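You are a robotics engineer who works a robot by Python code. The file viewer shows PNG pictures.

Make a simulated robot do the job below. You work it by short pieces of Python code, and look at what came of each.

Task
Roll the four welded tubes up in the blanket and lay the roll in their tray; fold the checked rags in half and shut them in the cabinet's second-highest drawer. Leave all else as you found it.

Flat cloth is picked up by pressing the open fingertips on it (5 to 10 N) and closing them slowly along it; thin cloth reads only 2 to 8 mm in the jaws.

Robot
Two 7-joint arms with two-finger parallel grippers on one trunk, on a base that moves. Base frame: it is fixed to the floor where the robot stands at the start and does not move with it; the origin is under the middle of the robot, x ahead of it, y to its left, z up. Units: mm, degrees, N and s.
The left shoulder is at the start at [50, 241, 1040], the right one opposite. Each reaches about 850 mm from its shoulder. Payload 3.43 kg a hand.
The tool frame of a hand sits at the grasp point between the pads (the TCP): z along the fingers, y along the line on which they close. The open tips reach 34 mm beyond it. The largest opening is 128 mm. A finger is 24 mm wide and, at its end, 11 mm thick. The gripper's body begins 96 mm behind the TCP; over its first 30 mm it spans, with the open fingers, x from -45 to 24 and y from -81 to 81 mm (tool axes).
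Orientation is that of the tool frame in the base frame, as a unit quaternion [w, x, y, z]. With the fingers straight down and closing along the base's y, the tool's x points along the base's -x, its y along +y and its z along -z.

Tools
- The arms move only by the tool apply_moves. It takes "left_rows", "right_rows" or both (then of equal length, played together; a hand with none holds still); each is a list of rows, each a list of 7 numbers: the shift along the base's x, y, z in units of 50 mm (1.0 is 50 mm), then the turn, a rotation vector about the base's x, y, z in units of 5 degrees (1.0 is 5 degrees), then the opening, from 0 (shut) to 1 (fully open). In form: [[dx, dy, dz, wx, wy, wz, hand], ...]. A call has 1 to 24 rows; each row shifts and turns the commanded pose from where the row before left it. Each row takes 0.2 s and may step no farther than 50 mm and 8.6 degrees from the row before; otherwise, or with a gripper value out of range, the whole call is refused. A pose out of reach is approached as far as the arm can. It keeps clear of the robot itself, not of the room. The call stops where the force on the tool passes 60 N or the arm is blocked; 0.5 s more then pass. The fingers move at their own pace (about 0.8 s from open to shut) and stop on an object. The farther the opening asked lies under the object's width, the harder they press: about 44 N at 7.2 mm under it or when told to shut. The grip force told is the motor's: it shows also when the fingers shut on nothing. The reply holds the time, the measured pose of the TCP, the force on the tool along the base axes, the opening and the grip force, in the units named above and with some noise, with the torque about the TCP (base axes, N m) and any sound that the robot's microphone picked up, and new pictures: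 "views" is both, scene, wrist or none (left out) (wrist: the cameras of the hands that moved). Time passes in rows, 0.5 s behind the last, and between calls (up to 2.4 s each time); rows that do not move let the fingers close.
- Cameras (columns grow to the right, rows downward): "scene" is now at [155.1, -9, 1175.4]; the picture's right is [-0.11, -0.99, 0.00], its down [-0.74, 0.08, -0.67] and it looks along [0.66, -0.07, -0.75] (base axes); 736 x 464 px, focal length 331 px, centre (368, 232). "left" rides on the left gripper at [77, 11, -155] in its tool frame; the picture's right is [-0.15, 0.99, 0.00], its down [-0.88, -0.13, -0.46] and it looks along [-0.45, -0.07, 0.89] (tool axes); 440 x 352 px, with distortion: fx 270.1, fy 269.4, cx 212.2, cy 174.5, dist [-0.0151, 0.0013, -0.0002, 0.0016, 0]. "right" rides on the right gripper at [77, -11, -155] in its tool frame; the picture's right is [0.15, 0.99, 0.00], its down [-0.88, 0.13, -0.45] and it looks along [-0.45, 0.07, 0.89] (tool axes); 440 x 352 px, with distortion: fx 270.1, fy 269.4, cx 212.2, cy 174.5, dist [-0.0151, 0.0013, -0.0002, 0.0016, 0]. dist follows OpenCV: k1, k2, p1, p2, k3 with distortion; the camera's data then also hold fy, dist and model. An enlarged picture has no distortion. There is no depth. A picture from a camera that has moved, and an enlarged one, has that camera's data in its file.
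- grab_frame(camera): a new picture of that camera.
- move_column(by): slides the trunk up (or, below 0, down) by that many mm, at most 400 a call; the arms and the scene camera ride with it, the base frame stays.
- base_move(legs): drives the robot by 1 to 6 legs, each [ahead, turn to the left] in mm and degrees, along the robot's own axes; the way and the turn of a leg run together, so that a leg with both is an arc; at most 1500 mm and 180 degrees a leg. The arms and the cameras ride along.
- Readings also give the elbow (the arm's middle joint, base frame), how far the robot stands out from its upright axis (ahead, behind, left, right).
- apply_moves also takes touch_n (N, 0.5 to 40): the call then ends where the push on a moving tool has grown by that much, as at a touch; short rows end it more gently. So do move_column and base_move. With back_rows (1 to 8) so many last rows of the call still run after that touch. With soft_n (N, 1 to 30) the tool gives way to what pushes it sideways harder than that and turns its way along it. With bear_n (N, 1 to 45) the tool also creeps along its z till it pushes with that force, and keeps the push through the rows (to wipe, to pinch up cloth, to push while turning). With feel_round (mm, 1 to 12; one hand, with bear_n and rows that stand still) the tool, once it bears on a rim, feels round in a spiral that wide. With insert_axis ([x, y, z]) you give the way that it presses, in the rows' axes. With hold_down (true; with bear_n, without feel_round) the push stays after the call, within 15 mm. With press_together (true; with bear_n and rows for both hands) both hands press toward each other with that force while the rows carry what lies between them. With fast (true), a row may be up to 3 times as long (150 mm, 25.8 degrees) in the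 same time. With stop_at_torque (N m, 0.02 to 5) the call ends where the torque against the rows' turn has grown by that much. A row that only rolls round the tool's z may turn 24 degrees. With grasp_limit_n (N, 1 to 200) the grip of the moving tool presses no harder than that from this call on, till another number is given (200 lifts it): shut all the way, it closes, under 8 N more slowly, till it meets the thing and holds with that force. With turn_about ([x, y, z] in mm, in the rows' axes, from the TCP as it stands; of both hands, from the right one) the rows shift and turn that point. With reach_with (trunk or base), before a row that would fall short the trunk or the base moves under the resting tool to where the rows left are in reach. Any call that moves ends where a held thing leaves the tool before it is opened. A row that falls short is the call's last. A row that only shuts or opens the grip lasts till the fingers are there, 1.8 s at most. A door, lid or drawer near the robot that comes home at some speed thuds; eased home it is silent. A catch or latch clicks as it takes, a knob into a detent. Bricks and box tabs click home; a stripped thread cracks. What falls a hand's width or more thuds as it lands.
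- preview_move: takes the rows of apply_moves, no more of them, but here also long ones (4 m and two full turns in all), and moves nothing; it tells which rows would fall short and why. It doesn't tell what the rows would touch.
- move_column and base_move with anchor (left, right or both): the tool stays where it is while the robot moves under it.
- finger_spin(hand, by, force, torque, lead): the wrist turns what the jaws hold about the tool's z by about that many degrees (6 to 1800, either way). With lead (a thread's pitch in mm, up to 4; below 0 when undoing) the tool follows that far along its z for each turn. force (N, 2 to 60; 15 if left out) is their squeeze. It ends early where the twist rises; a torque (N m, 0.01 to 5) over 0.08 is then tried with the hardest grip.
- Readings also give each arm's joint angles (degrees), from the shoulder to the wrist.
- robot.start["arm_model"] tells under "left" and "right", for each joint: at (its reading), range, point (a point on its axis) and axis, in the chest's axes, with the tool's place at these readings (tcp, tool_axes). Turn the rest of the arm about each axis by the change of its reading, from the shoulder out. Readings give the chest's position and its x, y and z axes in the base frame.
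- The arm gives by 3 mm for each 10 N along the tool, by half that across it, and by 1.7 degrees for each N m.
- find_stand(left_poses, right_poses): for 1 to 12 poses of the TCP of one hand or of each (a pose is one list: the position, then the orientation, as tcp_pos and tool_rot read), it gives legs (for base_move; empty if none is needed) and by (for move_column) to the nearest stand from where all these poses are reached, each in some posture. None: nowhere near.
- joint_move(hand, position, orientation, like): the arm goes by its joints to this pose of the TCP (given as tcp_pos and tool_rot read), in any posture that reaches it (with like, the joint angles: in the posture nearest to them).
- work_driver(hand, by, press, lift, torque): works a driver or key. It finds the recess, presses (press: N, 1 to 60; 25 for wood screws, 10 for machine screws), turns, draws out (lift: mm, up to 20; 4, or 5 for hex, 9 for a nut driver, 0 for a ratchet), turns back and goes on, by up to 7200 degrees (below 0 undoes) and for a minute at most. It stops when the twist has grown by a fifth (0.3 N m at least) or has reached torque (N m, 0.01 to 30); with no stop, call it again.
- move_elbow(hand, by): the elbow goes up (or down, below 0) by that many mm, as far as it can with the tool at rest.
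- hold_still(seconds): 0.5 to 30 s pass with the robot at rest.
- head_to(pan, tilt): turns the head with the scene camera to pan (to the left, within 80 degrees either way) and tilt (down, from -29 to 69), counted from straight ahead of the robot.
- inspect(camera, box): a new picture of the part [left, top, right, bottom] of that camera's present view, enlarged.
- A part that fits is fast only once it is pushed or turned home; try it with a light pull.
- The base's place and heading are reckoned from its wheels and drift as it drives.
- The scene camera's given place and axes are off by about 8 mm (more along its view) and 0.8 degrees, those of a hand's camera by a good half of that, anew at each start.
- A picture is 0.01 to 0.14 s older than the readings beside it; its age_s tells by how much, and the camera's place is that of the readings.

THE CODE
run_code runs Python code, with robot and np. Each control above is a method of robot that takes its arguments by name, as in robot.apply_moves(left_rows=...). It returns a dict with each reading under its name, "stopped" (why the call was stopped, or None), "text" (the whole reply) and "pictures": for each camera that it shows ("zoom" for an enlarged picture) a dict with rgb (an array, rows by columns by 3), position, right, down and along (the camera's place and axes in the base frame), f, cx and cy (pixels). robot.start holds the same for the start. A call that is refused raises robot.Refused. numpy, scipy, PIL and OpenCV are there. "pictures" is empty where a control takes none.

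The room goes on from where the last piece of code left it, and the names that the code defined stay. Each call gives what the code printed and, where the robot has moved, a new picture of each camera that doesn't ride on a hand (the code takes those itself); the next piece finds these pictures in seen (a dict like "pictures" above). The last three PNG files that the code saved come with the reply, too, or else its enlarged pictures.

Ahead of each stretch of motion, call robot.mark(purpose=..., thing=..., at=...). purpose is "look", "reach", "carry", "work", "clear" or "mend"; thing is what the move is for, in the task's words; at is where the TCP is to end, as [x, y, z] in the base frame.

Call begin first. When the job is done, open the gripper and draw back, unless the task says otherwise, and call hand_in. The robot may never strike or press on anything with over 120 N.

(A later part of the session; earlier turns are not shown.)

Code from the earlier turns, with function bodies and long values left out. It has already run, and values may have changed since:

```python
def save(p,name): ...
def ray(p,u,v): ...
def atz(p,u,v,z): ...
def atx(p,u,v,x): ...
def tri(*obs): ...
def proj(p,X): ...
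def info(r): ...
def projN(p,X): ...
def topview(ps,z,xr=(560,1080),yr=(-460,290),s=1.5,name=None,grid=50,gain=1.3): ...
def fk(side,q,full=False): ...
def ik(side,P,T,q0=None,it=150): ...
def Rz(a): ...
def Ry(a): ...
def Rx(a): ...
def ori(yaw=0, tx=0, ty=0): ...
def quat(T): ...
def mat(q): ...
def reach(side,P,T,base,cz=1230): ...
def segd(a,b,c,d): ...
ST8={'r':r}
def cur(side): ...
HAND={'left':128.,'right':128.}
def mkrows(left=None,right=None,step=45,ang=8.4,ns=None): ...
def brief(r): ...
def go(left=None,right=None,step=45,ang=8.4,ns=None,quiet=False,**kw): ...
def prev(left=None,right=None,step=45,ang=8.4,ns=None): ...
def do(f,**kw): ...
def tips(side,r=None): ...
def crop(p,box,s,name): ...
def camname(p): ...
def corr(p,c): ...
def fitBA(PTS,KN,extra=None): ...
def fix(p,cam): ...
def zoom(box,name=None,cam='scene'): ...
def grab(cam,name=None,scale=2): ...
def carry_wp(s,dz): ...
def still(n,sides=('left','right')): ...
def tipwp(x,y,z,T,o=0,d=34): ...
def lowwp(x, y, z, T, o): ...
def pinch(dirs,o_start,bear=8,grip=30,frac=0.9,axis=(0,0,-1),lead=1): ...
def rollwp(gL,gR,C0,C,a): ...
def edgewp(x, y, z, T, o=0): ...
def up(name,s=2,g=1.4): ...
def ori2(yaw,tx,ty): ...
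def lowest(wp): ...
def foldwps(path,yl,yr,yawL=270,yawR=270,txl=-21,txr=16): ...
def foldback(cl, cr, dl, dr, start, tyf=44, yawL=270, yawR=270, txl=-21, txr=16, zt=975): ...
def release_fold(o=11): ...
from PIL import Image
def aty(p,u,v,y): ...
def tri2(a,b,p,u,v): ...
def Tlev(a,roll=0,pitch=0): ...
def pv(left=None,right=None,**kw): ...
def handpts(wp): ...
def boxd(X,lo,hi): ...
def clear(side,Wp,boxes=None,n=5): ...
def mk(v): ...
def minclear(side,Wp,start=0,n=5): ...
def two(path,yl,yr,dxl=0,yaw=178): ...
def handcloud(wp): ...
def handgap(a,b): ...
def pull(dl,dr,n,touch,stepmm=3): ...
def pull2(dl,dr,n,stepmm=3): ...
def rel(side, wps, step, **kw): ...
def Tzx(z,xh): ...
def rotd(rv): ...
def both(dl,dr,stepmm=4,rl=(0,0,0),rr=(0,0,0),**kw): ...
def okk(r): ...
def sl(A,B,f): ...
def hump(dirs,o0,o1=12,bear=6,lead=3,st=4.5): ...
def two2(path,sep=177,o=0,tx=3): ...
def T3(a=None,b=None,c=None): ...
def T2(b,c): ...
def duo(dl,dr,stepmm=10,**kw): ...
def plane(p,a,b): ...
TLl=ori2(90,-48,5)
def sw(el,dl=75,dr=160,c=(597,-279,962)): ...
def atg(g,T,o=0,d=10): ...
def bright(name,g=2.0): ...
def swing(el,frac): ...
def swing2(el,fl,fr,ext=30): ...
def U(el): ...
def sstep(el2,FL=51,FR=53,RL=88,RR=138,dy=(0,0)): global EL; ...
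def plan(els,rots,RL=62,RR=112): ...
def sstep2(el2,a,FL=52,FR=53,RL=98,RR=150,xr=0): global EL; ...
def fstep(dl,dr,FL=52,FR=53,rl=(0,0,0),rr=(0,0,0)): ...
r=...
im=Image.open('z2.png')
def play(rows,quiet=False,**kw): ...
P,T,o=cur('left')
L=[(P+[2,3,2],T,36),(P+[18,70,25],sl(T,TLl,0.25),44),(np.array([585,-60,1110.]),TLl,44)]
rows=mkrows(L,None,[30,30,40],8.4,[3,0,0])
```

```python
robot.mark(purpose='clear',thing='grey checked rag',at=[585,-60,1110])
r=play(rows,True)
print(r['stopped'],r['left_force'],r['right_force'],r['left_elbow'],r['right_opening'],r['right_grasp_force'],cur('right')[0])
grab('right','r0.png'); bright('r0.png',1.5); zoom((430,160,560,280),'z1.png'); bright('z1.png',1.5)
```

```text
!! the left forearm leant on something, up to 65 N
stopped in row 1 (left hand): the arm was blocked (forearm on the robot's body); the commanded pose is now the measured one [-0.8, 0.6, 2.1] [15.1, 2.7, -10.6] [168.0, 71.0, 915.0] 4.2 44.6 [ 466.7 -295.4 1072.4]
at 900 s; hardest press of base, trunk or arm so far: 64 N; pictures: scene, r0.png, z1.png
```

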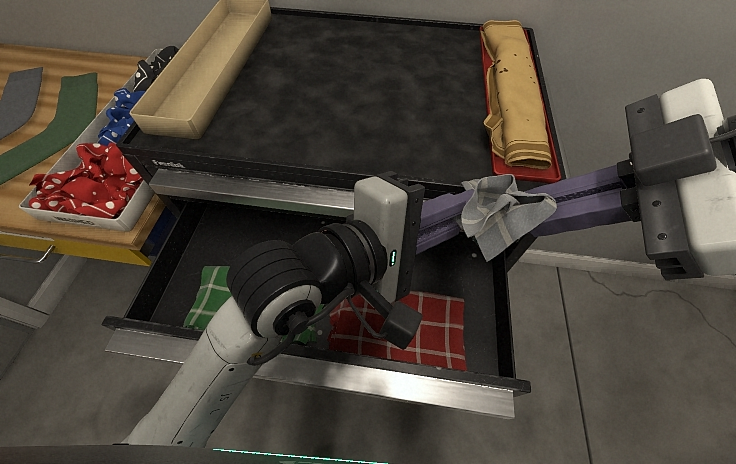

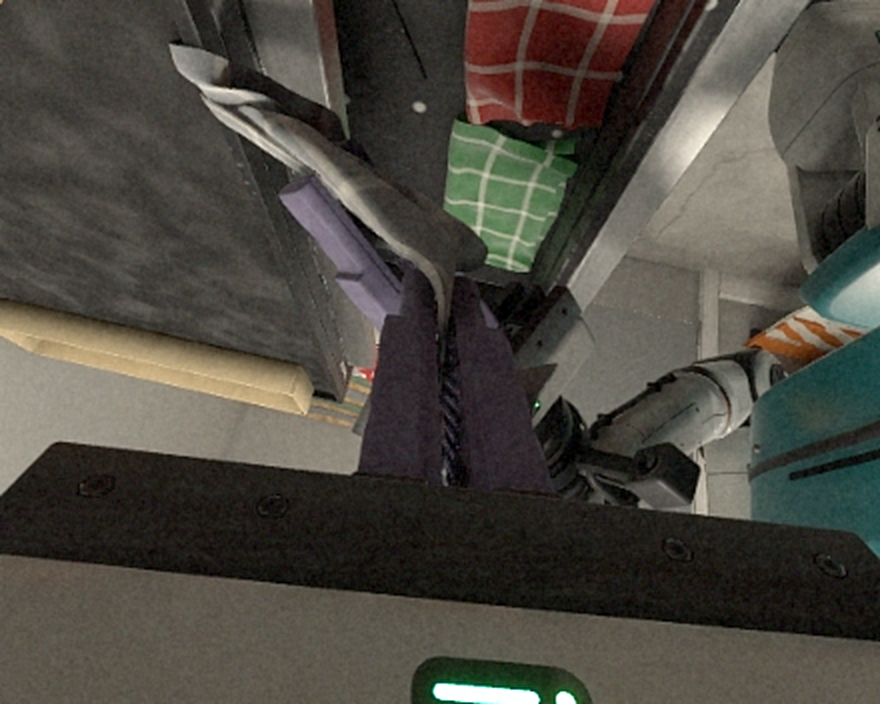

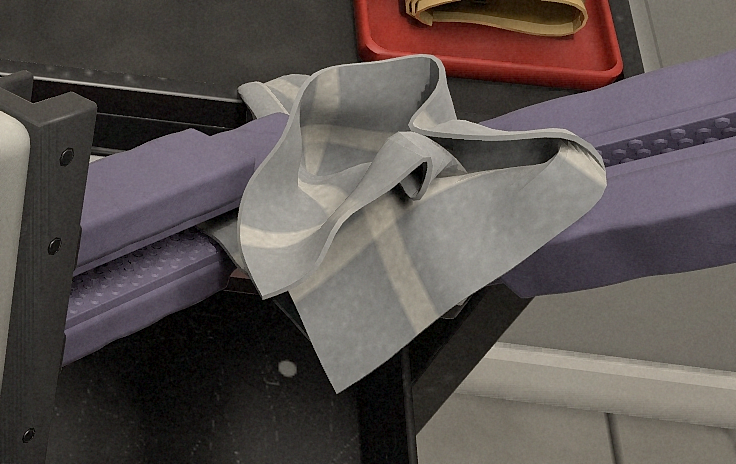

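```python
print(ST8['r']['text'])
am=robot.start['arm_model']['left']
print(am)
```

```text
time: 899.3
left_tcp_pos: [513.2, -255.9, 1008.3]
left_tool_rot: [0.11, -0.412, 0.694, -0.581]
left_force: [-0.8, 0.6, 2.1]
left_moment: [0.16, 0.17, 0.11]
left_opening: 12.2
left_grasp_force: 0.8
left_joint angles: [0.6, 4.3, -39.7, 129.6, -164.9, 55.3, -78.9]
left_elbow: [168.0, 71.0, 915.0]
right_tcp_pos: [466.7, -295.4, 1072.4]
right_tool_rot: [0.302, -0.644, 0.675, 0.199]
right_force: [15.1, 2.7, -10.6]
right_moment: [0.05, -0.64, -0.13]
right_opening: 4.2
right_grasp_force: 44.6
right_joint angles: [78.3, 75.7, -72.0, 137.9, 102.9, -55.2, -24.9]
right_elbow: [285.0, -713.0, 1212.0]
left joints allow a turn about the tool's z of: [0.0, 0.0]
the left forearm leant on something, up to 65 N
trunk travel left (down, up): [-396.0, 5.0]
robot x, y, heading: [115.1, -187.4, 2.9]
stands out: [430.0, 280.0, 320.0, 600.0]
chest position: [114.7, -183.9, 1224.8]
chest axes: [[0.9986, 0.0529, -0.0023], [-0.0529, 0.9986, -0.0002], [0.0023, 0.0003, 1.0]]
head pan, tilt: [3.9, 57.9]
hardest press of base, trunk or arm so far: 64 N
stops so far: 7, the hardest at 62 N
stopped in row 1 (left hand): the arm was blocked (forearm on the robot's body); the commanded pose is now the measured one
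{'at': [115.55, 34.71, -104.86, 93.63, -69.11, 89.06, -123.97], 'range': [[-66.0, 170.0], [-23.0, 147.0], [-147.0, 147.0], [2.0, 144.0], [-164.0, 164.0], [-115.0, 115.0], [-172.0, 172.0]], 'point': [[50.0, 176.8, 0.0], [50.0, 241.2, 0.0], [119.0, 294.1, 33.0], [292.1, 401.8, 110.0], [361.3, 332.5, 115.5], [475.3, 163.4, 112.1], [475.2, 163.4, 57.1]], 'axis': [[0.0, -1.0, 0.0], [-0.4313, 0.0, 0.9022], [-0.7417, -0.5694, -0.3545], [0.285, 0.2109, -0.935], [-0.559, 0.829, 0.0166], [0.8291, 0.5591, -0.0025], [0.0023, 0.0012, 1.0]], 'slides': [False, False, False, False, False, False, False], 'tcp': [474.8, 163.1, -123.9], 'tool_axes': [[-1.0, -0.0005, 0.0023], [-0.0005, 1.0, -0.0012], [-0.0023, -0.0012, -1.0]]}
at 900 s; hardest press of base, trunk or arm so far: 64 N; pictures: none, as the robot has not moved
```

```python
robot.mark(purpose='mend',thing='left forearm lying on the trunk',at=[513,-256,1008])
r=robot.move_elbow(hand='left',by=150); ST8['r']=r
print(r['text'])
```

```text
time: 900.4
left_tcp_pos: [513.5, -255.9, 1008.2]
left_tool_rot: [0.11, -0.412, 0.694, -0.58]
left_force: [-1.6, 0.7, 2.4]
left_moment: [0.16, 0.14, 0.11]
left_opening: 12.2
left_grasp_force: 1.1
left_joint angles: [0.5, 4.3, -39.6, 129.6, -164.9, 55.4, -79.0]
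left_elbow: [168.0, 71.0, 915.0]
left hand out of reach, approached as far as the arm can: row 1
right_tcp_pos: [466.9, -295.5, 1072.1]
right_tool_rot: [0.302, -0.644, 0.675, 0.199]
right_force: [14.5, 2.4, -10.6]
right_moment: [0.09, -0.68, -0.13]
right_opening: 4.2
right_grasp_force: 43.8
right_joint angles: [78.4, 75.6, -72.0, 138.0, 102.8, -55.2, -24.8]
right_elbow: [285.0, -713.0, 1212.0]
the left forearm leant on something, up to 13 N
trunk travel left (down, up): [-396.0, 5.0]
robot x, y, heading: [115.3, -187.5, 2.9]
stands out: [430.0, 280.0, 320.0, 600.0]
chest position: [115.1, -184.2, 1224.8]
chest axes: [[0.9986, 0.0527, -0.0026], [-0.0527, 0.9986, 0.0001], [0.0026, 0.0001, 1.0]]
head pan, tilt: [3.9, 57.9]
hardest press of base, trunk or arm so far: 64 N
stops so far: 7, the hardest at 62 N
at 900 s; hardest press of base, trunk or arm so far: 64 N; pictures: scene
```

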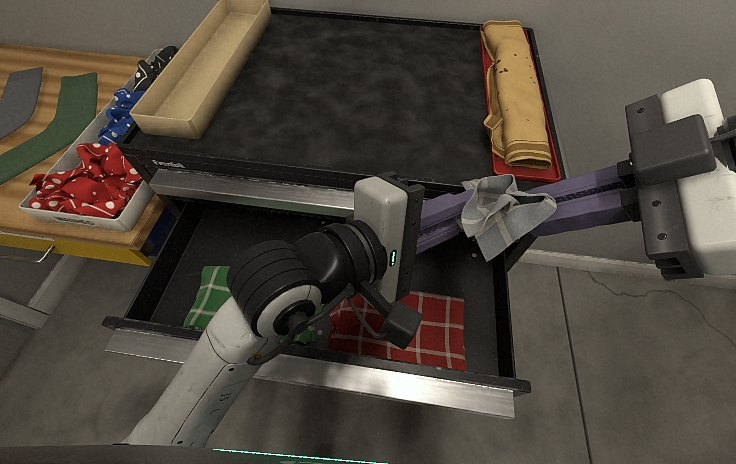

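```python
rows={'left':[[4/50,7/50,2/50,0,0,0,24/128],[4/50,9/50,2/50,0,0,0,36/128],[4/50,10/50,2/50,0,0,0,36/128]]}
print(robot.preview_move(left_rows=rows['left'])['text'])
r=play(rows,True)
print(r['stopped'],r['left_force'],r['right_force'],r['left_elbow'],r['left_joint angles'],cur('left')[0],r['left_opening'])
```

```text
every row is in reach
!! the left forearm leant on something, up to 13 N
None [-2.1, -0.6, -0.3] [14.6, 1.7, -9.7] [178.0, 92.0, 917.0] [2.5, 8.0, -35.9, 131.1, -159.2, 56.3, -78.9] [ 523.8 -230.5 1013.8] 36.2
at 902 s; hardest press of base, trunk or arm so far: 64 N; pictures: scene
```

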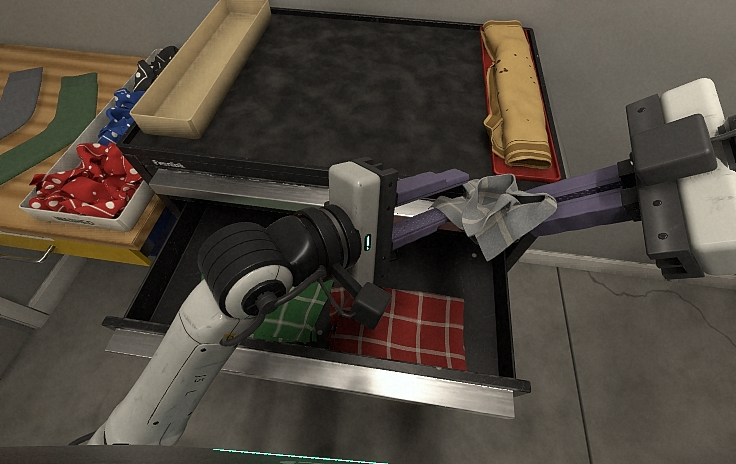

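```python
robot.mark(purpose='clear',thing='grey checked rag',at=[585,-60,1110])
P,T,o=cur('left')
L=[(P+[14,55,18],sl(T,TLl,0.2),44),(np.array([585,-60,1110.]),TLl,44)]
rows=mkrows(L,None,[25,35],8.4,None)
t=robot.preview_move(left_rows=rows['left'])['text']; print(t)
if 'every row' in t:
    r=play(rows,True)
    print(r['stopped'],r['left_force'],r['right_force'],r['left_elbow'],r['left_joint angles'],cur('left')[0],r['left_opening'])
grab('right','r0.png'); bright('r0.png',1.5); grab('left','l0.png'); bright('l0.png',1.3)
```

```text
every row is in reach
None [-2.0, 0.0, -0.7] [14.8, 1.7, -9.8] [373.0, 187.0, 1051.0] [48.9, 22.8, -14.6, 99.5, -94.9, 105.7, -43.9] [ 584.9  -60.2 1109.9] 44.2
at 906 s; hardest press of base, trunk or arm so far: 64 N; pictures: scene, r0.png, l0.png
```

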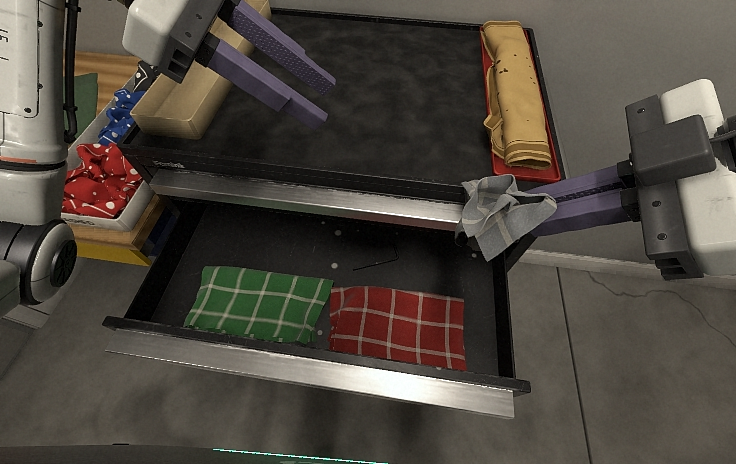

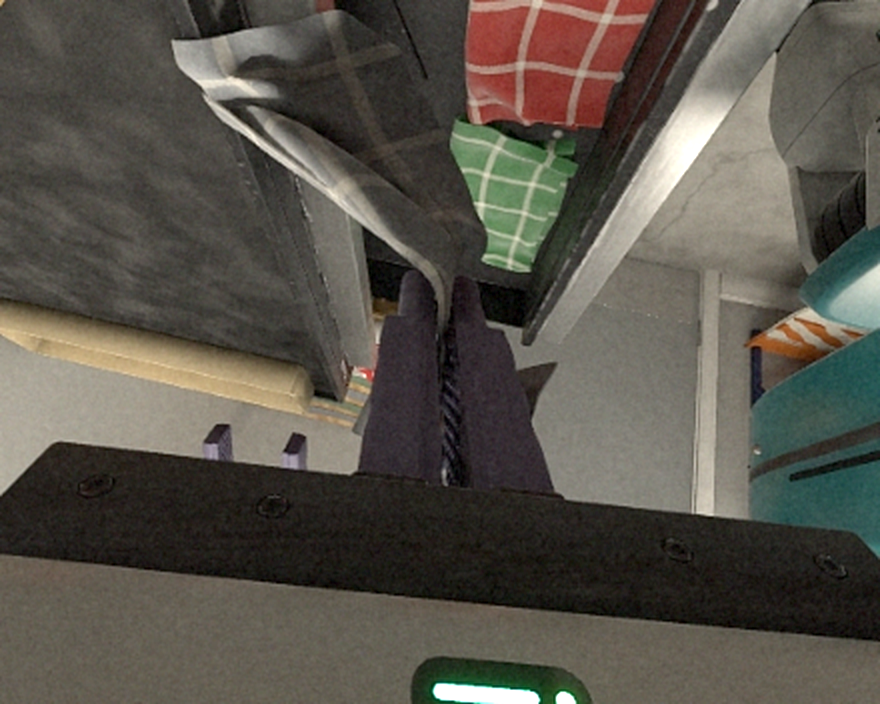

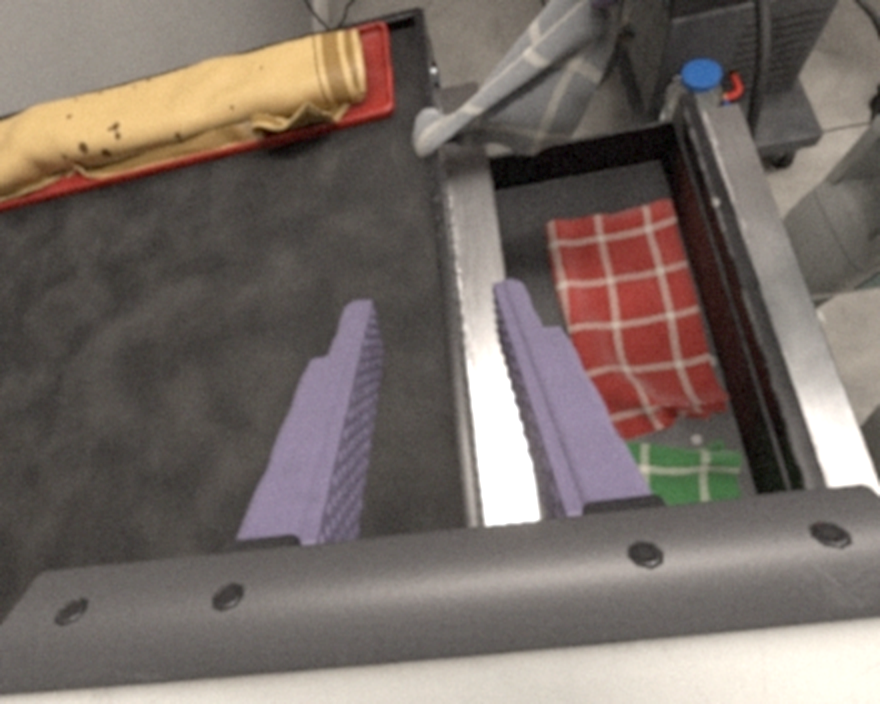

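```python
def big(name,s=2):
    im=Image.open(name); im.resize((im.width*s,im.height*s),Image.LANCZOS).save(name)
zoom((180,35,254,94),'z0.png','left'); bright('z0.png',1.6); big('z0.png')
zoom((70,5,144,64),'z1.png','right'); bright('z1.png',1.6); big('z1.png')
zoom((105,130,230,230),'z2.png'); bright('z2.png',2.5)
```

```text
at 906 s; hardest press of base, trunk or arm so far: 64 N; pictures: z0.png, z1.png, z2.png
```

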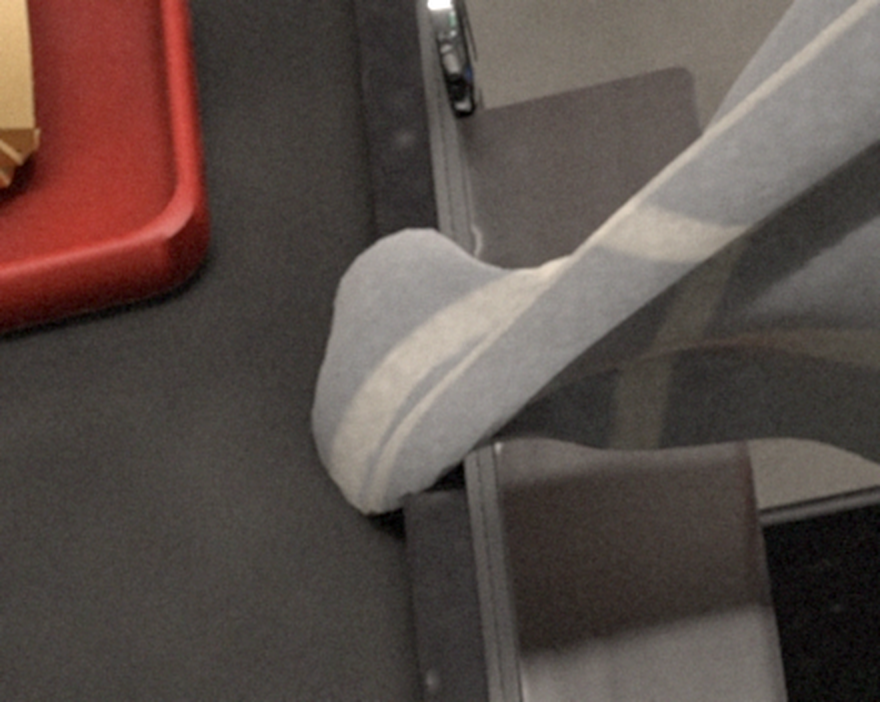

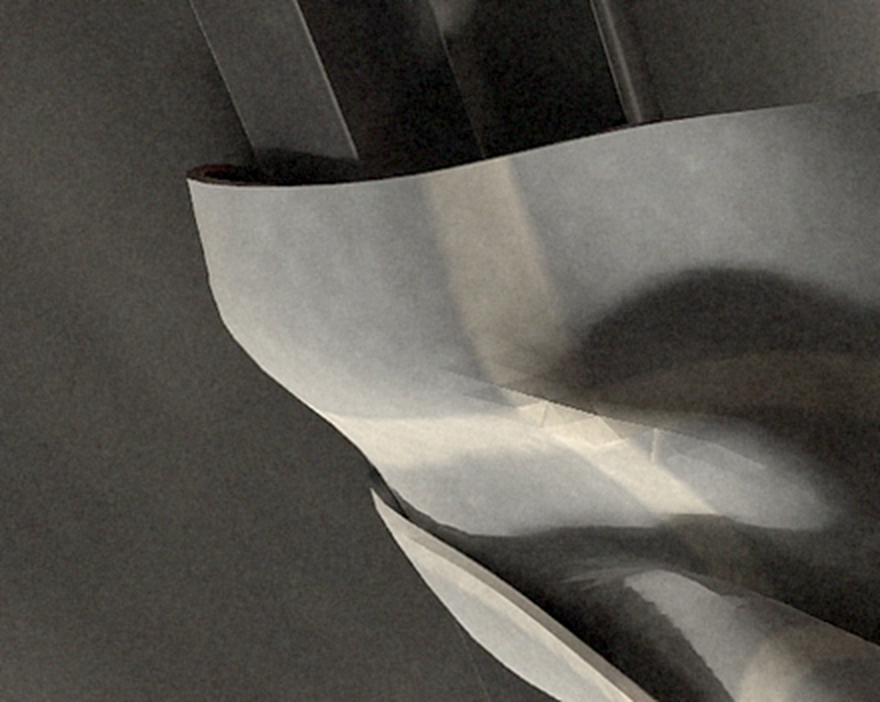

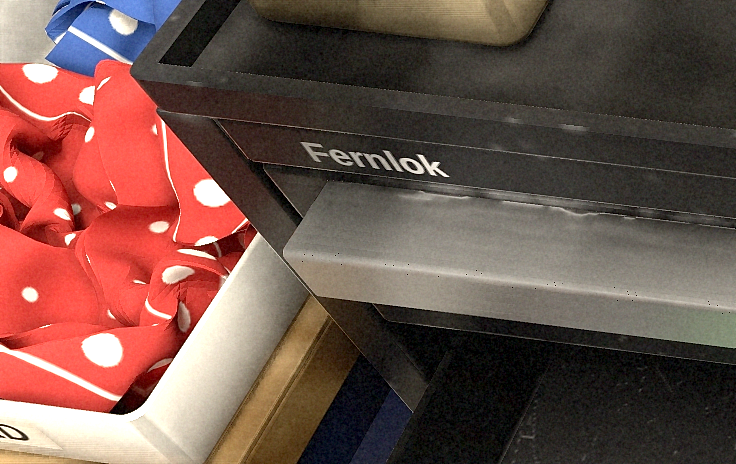

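```python
pz=zoom((105,130,230,230),'z2.png'); bright('z2.png',2.5)
def ray(p,u,v):
    d=np.array(p['along'])+np.array(p['right'])*(u-p['cx'])/p['f']+np.array(p['down'])*(v-p['cy'])/p['f']
    return np.array(p['position'],float),d
def atx(p,u,v,x):
    o,d=ray(p,u,v); return o+d*(x-o[0])/d[0]
A=atz(pz,131,72,970); print('corner',A)
for nm,(u,v) in dict(traybot=(157,110),wallin=(216,120),railbot=(250,160),rail2=(600,205),tray2=(600,160),top2=(600,133),drawertop=(265,166)).items():
    print(nm,atx(pz,u,v,A[0]).round(1))
print('rim inner corner',atz(pz,160,63,970).round(1))
```

```text
corner [600.81  252.625 970.   ]
traybot [600.8 255.2 952.4]
wallin [600.8 235.5 950.3]
railbot [600.8 235.  930.9]
rail2 [600.8 110.3 925.8]
tray2 [600.8 101.  949.5]
top2 [600.8  95.7 962.9]
drawertop [600.8 231.  928.5]
rim inner corner [606.  245.3 970. ]
at 906 s; hardest press of base, trunk or arm so far: 64 N; pictures: z2.png
```

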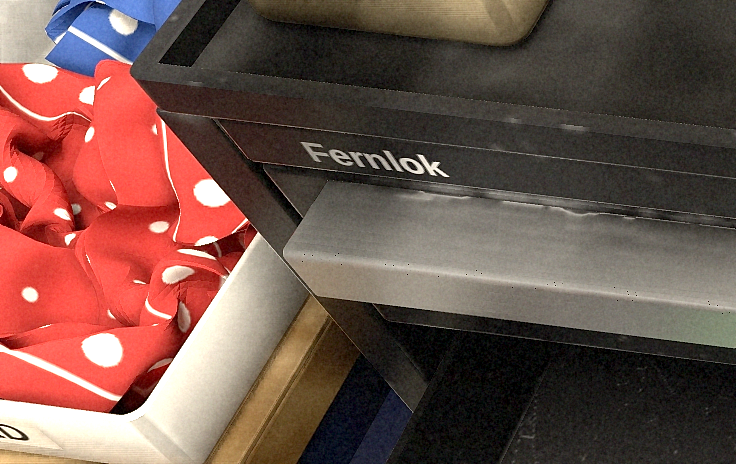

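```python
def padwp(p,T,o=0,d=20): return (np.array(p,float)-d*T[:,2],T,o)
P,T,o=cur('right'); print(P+20*T[:,2], np.linalg.norm(P+20*T[:,2]-[600,-282,965]))
TD=ori2(90,22,22)
hd=np.array([0.84,0.54,0]); u=hd*np.cos(np.radians(28))+[0,0,np.sin(np.radians(28))]
root=np.array([602,-283,962.])
R1=[padwp((530,-277,1100),sl(T,TD,0.25)),padwp((610,-260,1117),sl(T,TD,0.55)),padwp((680,-226,1085),sl(T,TD,0.85)),padwp(root+160*u,TD)]
R2=[padwp(root+195*u+hd*150,TD)]
clear('right',R1+R2); print([handgap(a,cur('left')) for a in R1+R2])
rows=mkrows(None,R1+R2,45,8.4,None); print(len(rows['right']),robot.preview_move(right_rows=rows['right'])['text'])
```

```text
[ 470.143 -282.675 1057.819] 159.62040517732814
[ 533. -269. 1089.] {}
[ 614. -253. 1105.] {}
[ 684. -220. 1073.] {}
[ 726. -201. 1025.] {'cab': (48, 129)}
[ 877. -104. 1042.] {'cab': (51, 132)}
[166, 148, 123, 94, 128]
13 right hand would fall short: row 13 (row 13: the arm is stretched; short by 34.0 mm and 0.0 degrees; no clear posture reaches the last pose from here; it does with the base 100.0 mm ahead and 0.0 to the left; it does with the tool turned by [4.0, -28.0, -10.0] degrees about the base axes; with reach_with the robot looks for a place from which the rows are in reach)
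at 906 s; hardest press of base, trunk or arm so far: 64 N; pictures: scene
```

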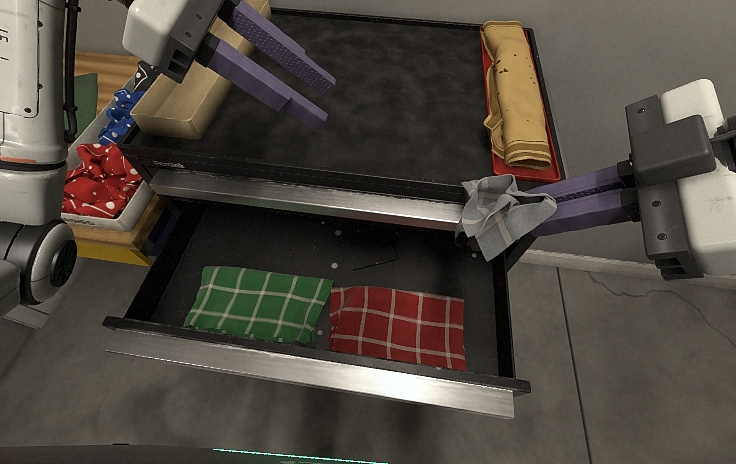

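```python
for TD in (ori2(45,18,28),ori2(45,18,34),ori2(60,20,30)):
    R1=[padwp((530,-277,1098),sl(T,TD,0.25)),padwp((610,-260,1114),sl(T,TD,0.55)),padwp((678,-227,1082),sl(T,TD,0.85)),padwp(root+155*u,TD)]
    R2=[padwp(root+190*u+hd*130,TD)]
    clear('right',R1+R2); print([handgap(a,cur('left')) for a in R1+R2])
    rows=mkrows(None,R1+R2,45,8.4,None); print(len(rows['right']),robot.preview_move(right_rows=rows['right'])['text'])
```

```text
[ 533. -269. 1087.] {}
[ 615. -253. 1103.] {}
[ 684. -222. 1070.] {}
[ 723. -205. 1023.] {'cab': (46, 132)}
[ 858. -118. 1039.] {'cab': (49, 133)}
[163, 141, 117, 80, 102]
12 every row is in reach
[ 534. -269. 1087.] {}
[ 615. -253. 1103.] {}
[ 685. -222. 1071.] {}
[ 724. -205. 1024.] {'cab': (45, 117)}
[ 860. -118. 1040.] {'cab': (49, 117)}
[163, 141, 118, 76, 89]
12 every row is in reach
[ 533. -269. 1087.] {}
[ 615. -253. 1103.] {}
[ 684. -221. 1071.] {}
[ 724. -204. 1023.] {'cab': (45, 122)}
[ 859. -117. 1040.] {'cab': (48, 126)}
[164, 143, 119, 86, 104]
12 every row is in reach
at 906 s; hardest press of base, trunk or arm so far: 64 N; pictures: scene
```

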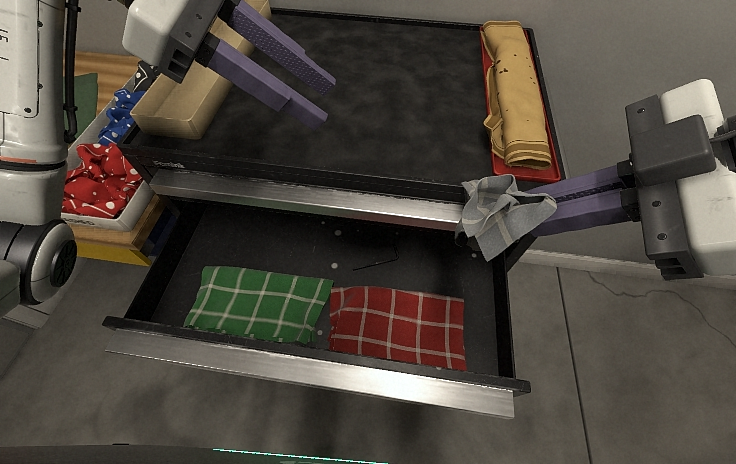

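```python
TD=ori2(45,18,30)
R1=[padwp((532,-277,1093),sl(T,TD,0.25)),padwp((612,-260,1108),sl(T,TD,0.55)),padwp((682,-226,1078),sl(T,TD,0.85)),padwp(root+165*u+[4,0,-3],TD)]
robot.mark(purpose='mend',thing='grey checked rag caught on the cabinet top',at=[850,-122,1058])
r=go(right=R1,step=30,quiet=True)
print(r['stopped'],r['right_force'],r['right_opening'],r['right_grasp_force'],cur('right')[0],r['right_elbow'])
zoom((420,120,520,210),'z1.png'); bright('z1.png',1.4); grab('left','l0.png')
```

```text
None [-2.5, -2.0, -1.9] 4.1 43.7 [ 709.6 -207.4 1044.1] [460.0, -546.0, 1211.0]
at 909 s; hardest press of base, trunk or arm so far: 64 N; pictures: scene, z1.png, l0.png
```

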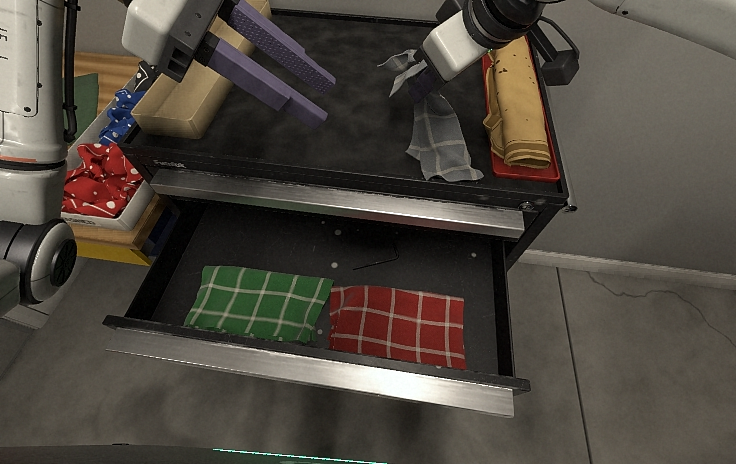

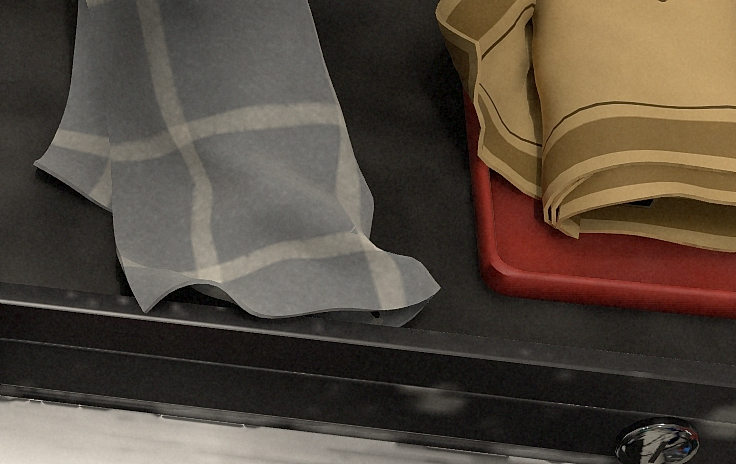

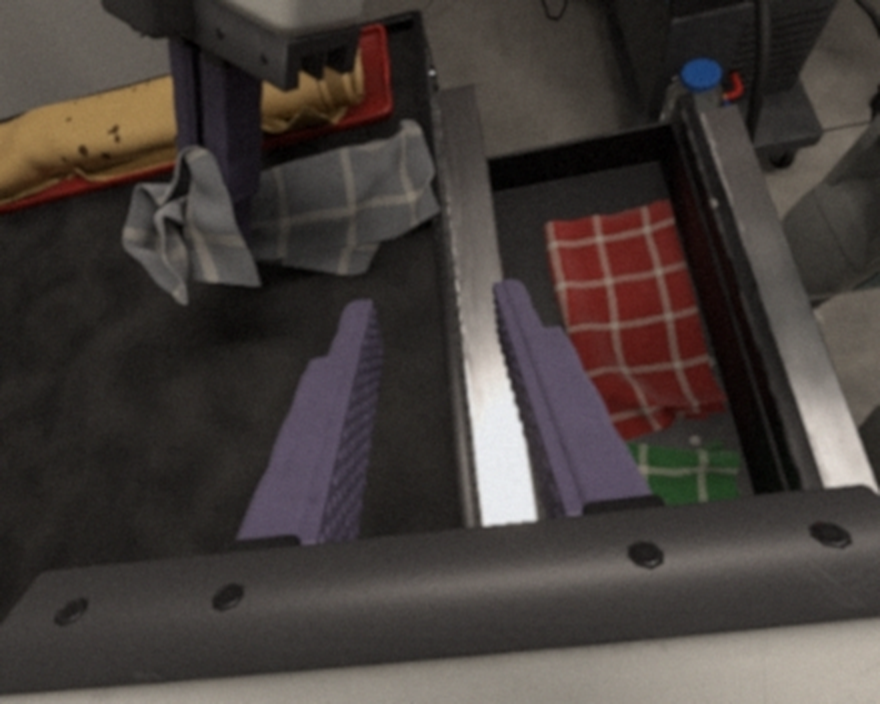

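```python
r=rel('right',[(25*u+hd*25,(0,0,0))],7)
zoom((420,120,520,210),'z1.png'); bright('z1.png',1.4); zoom((150,40,240,140),'z2.png','left'); bright('z2.png',1.5); big('z2.png')
```

```text
None | right [ 756.  -177.8 1018.9] F [-20.3, -12.7, -7.6] 25.1 open 4.1 44.1
at 911 s; hardest press of base, trunk or arm so far: 64 N; pictures: scene, z1.png, z2.png
```

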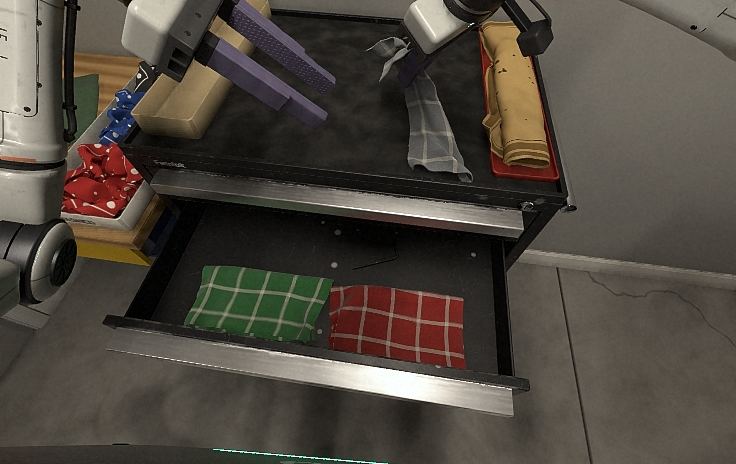

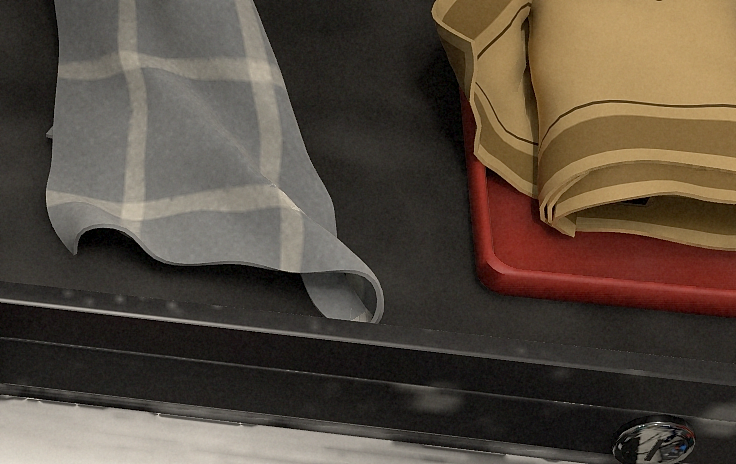

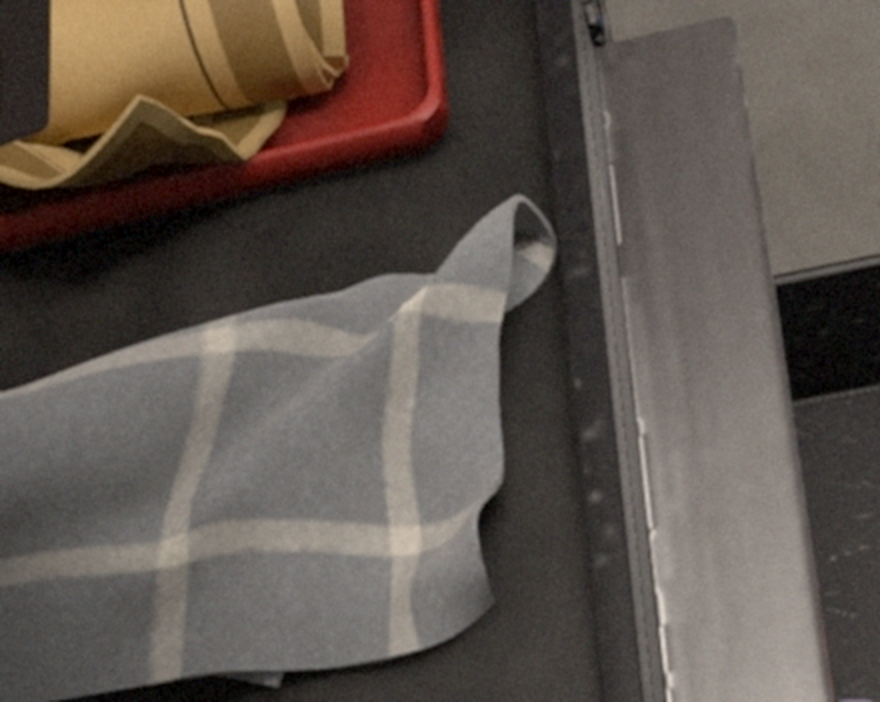

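```python
r=rel('right',[(hd*40+[0,0,3],(0,0,0))],7)
zoom((400,110,500,200),'z1.png'); bright('z1.png',1.4); zoom((130,45,230,125),'z2.png','left'); bright('z2.png',1.5); big('z2.png')
```

```text
None | right [ 786.5 -161.3 1017.5] F [-29.8, -19.3, -15.3] 38.7 open 4.1 44.0
at 913 s; hardest press of base, trunk or arm so far: 64 N; pictures: scene, z1.png, z2.png
```

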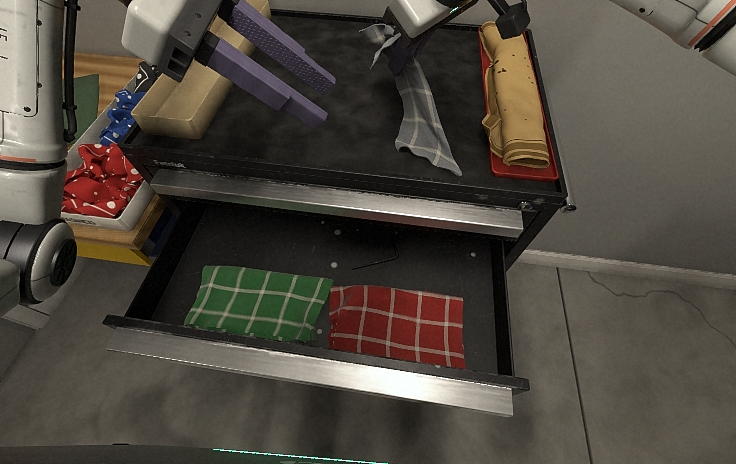

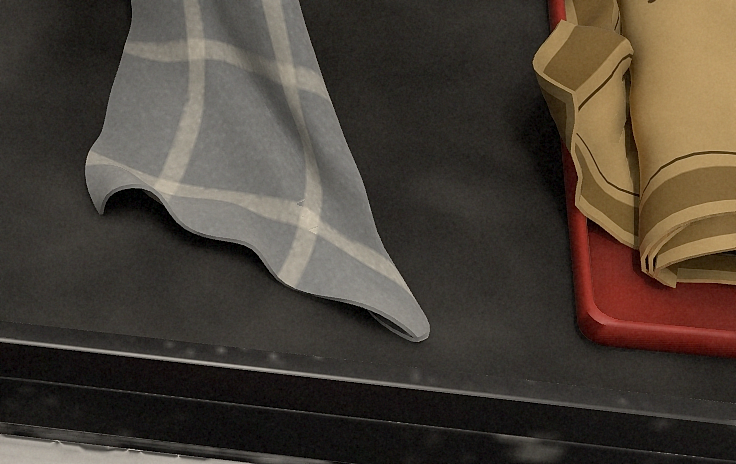

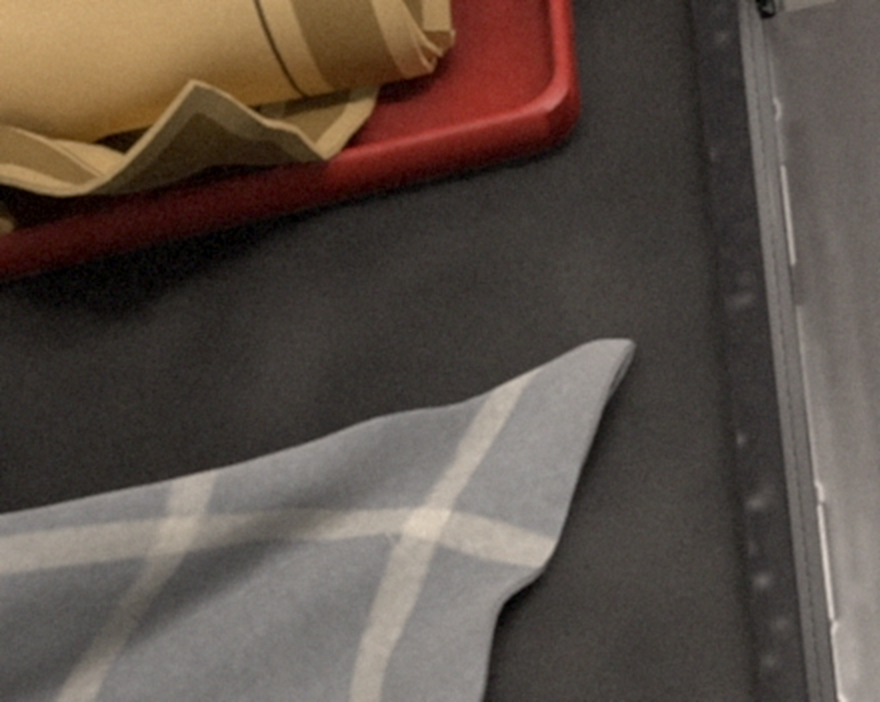

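```python
def relrows(side,wps,step):
    rows=[]
    for d,rv in wps:
        d=np.array(d,float); rv=np.array(rv,float); k=max(1,int(np.ceil(np.linalg.norm(d)/step)),int(np.ceil(np.linalg.norm(rv)/8)))
        rows+=[[*(float(x) for x in d/k/50),*(float(x) for x in rv/k/5),HAND[side]/128]]*k
    return rows
ok=None
for dist,lean in ((100,0),(100,6),(100,12),(90,12),(80,12)):
    wps=[(np.array([0.9,0.436,0])*dist,(0.436*lean,-0.9*lean,0))]
    t=robot.preview_move(right_rows=relrows('right',wps,10))['text']; print(dist,lean,t[:110])
    if 'every row' in t: ok=wps; break
if ok: r=rel('right',ok,10)
zoom((370,60,490,170),'z1.png'); bright('z1.png',1.4); grab('left','l0.png')
```

```text
100 0 right hand would fall short: row 9, 10, 11 (row 9: the arm is stretched; short by 4.0 mm and 0.0 degrees; no c
100 6 every row is in reach
None | right [ 881.  -114.9 1021.8] F [-33.0, -17.7, -17.4] 41.3 open 4.1 43.8
at 916 s; hardest press of base, trunk or arm so far: 64 N; pictures: scene, z1.png, l0.png
```

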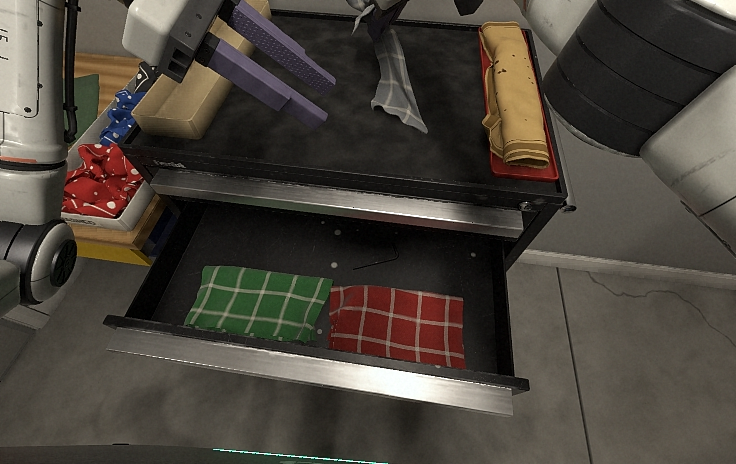

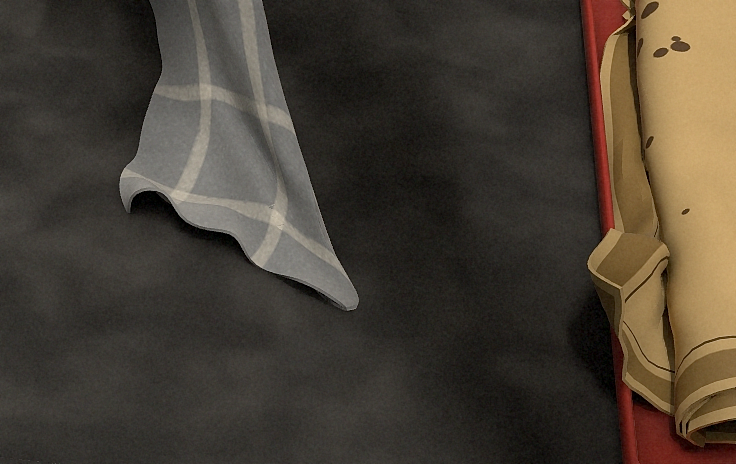

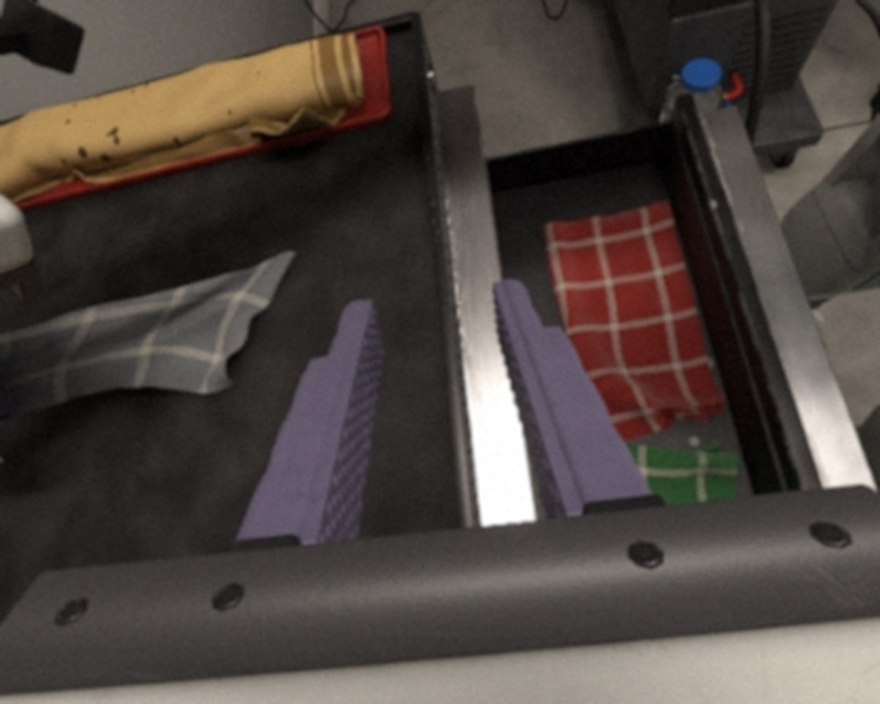

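```python
robot.mark(purpose='carry',thing='grey checked rag',at=[790,-85,1010])
r=rel('right',[((-26,-14,-8),(0,0,0))],10)
pz=zoom((370,60,490,170),'z1.png'); bright('z1.png',1.4)
ROOT=atz(pz,348,300,962); print(ROOT)
P,T,o=cur('right')
TE=ori2(55,24,22)
R1=[padwp(ROOT+[120,125,45],sl(T,TE,0.6)),padwp(ROOT+[88,150,32],TE)]
clear('right',R1); print([handgap(a,cur('left')) for a in R1],[np.linalg.norm(a[0]+20*a[1][:,2]-ROOT) for a in R1],np.linalg.norm(P+20*T[:,2]-ROOT))
print(robot.preview_move(right_rows=mkrows(None,R1,25,8.4,None)['right'])['text'])
```

```text
None | right [ 865.  -118.7 1023.5] F [-4.8, -2.7, -2.4] 6.0 open 3.9 44.0
[ 703.178 -215.842  962.   ]
[829. -85. 996.] {'cab': (18, 95)}
[796. -60. 982.] {'cab': (6, 92)}
[60, 33] [np.float64(179.02513789968157), np.float64(176.82759965570986)] 193.73755228594564
every row is in reach
at 917 s; hardest press of base, trunk or arm so far: 64 N; pictures: scene, z1.png
```

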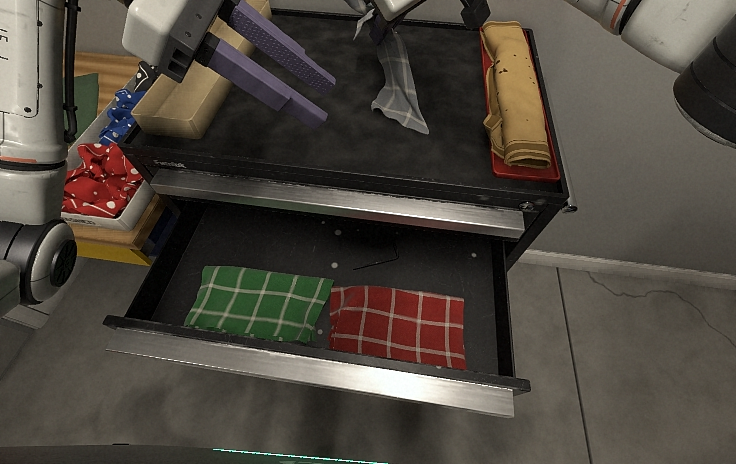

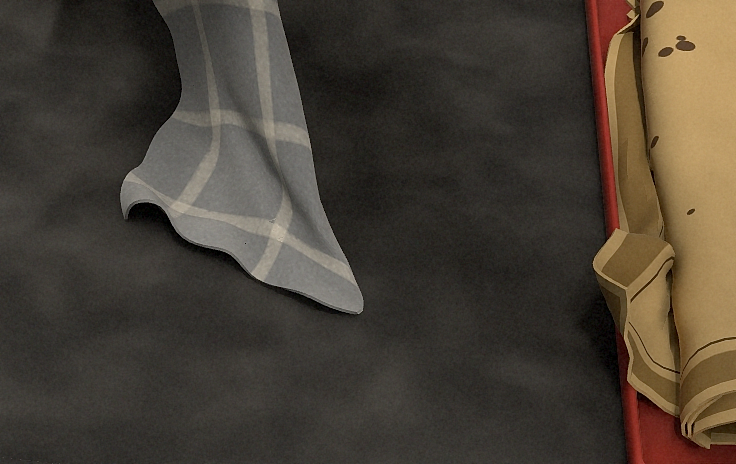

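```python
PL,TL_,_=cur('left')
R1=[padwp(ROOT+[120,125,48],sl(T,TE,0.6)),padwp(ROOT+[90,150,38],TE)]
L1=[(PL+[-15,35,8],TL_,44),(PL+[-30,65,15],TL_,44)]
rows=mkrows(L1,R1,25,8.4,None)
t=robot.preview_move(left_rows=rows['left'],right_rows=rows['right'])['text']; print(t)
if 'every row' in t:
    r=play(rows,True); print(r['stopped'],r['right_force'])
    robot.mark(purpose='clear',thing='grey checked rag',at=[700,-200,1110])
    P,T,o=cur('right')
    r=go(right=[(P+[0,0,2],T,46),(P-50*T[:,2]+[0,0,20],T,60),(np.array([690,-220,1120.]),ori2(75,35,22),60)],step=[20,25,45],ns=[3,0,0],quiet=True)
    print(r['stopped'],r['right_force'],cur('right')[0])
zoom((280,20,470,160),'z1.png'); bright('z1.png',1.3); grab('right','r0.png')
```

```text
every row is in reach
None [-0.8, 1.1, -2.8]
None [-1.4, 2.3, 1.2] [ 689.2 -220.3 1120.8]
at 928 s; hardest press of base, trunk or arm so far: 64 N; pictures: scene, z1.png, r0.png
```

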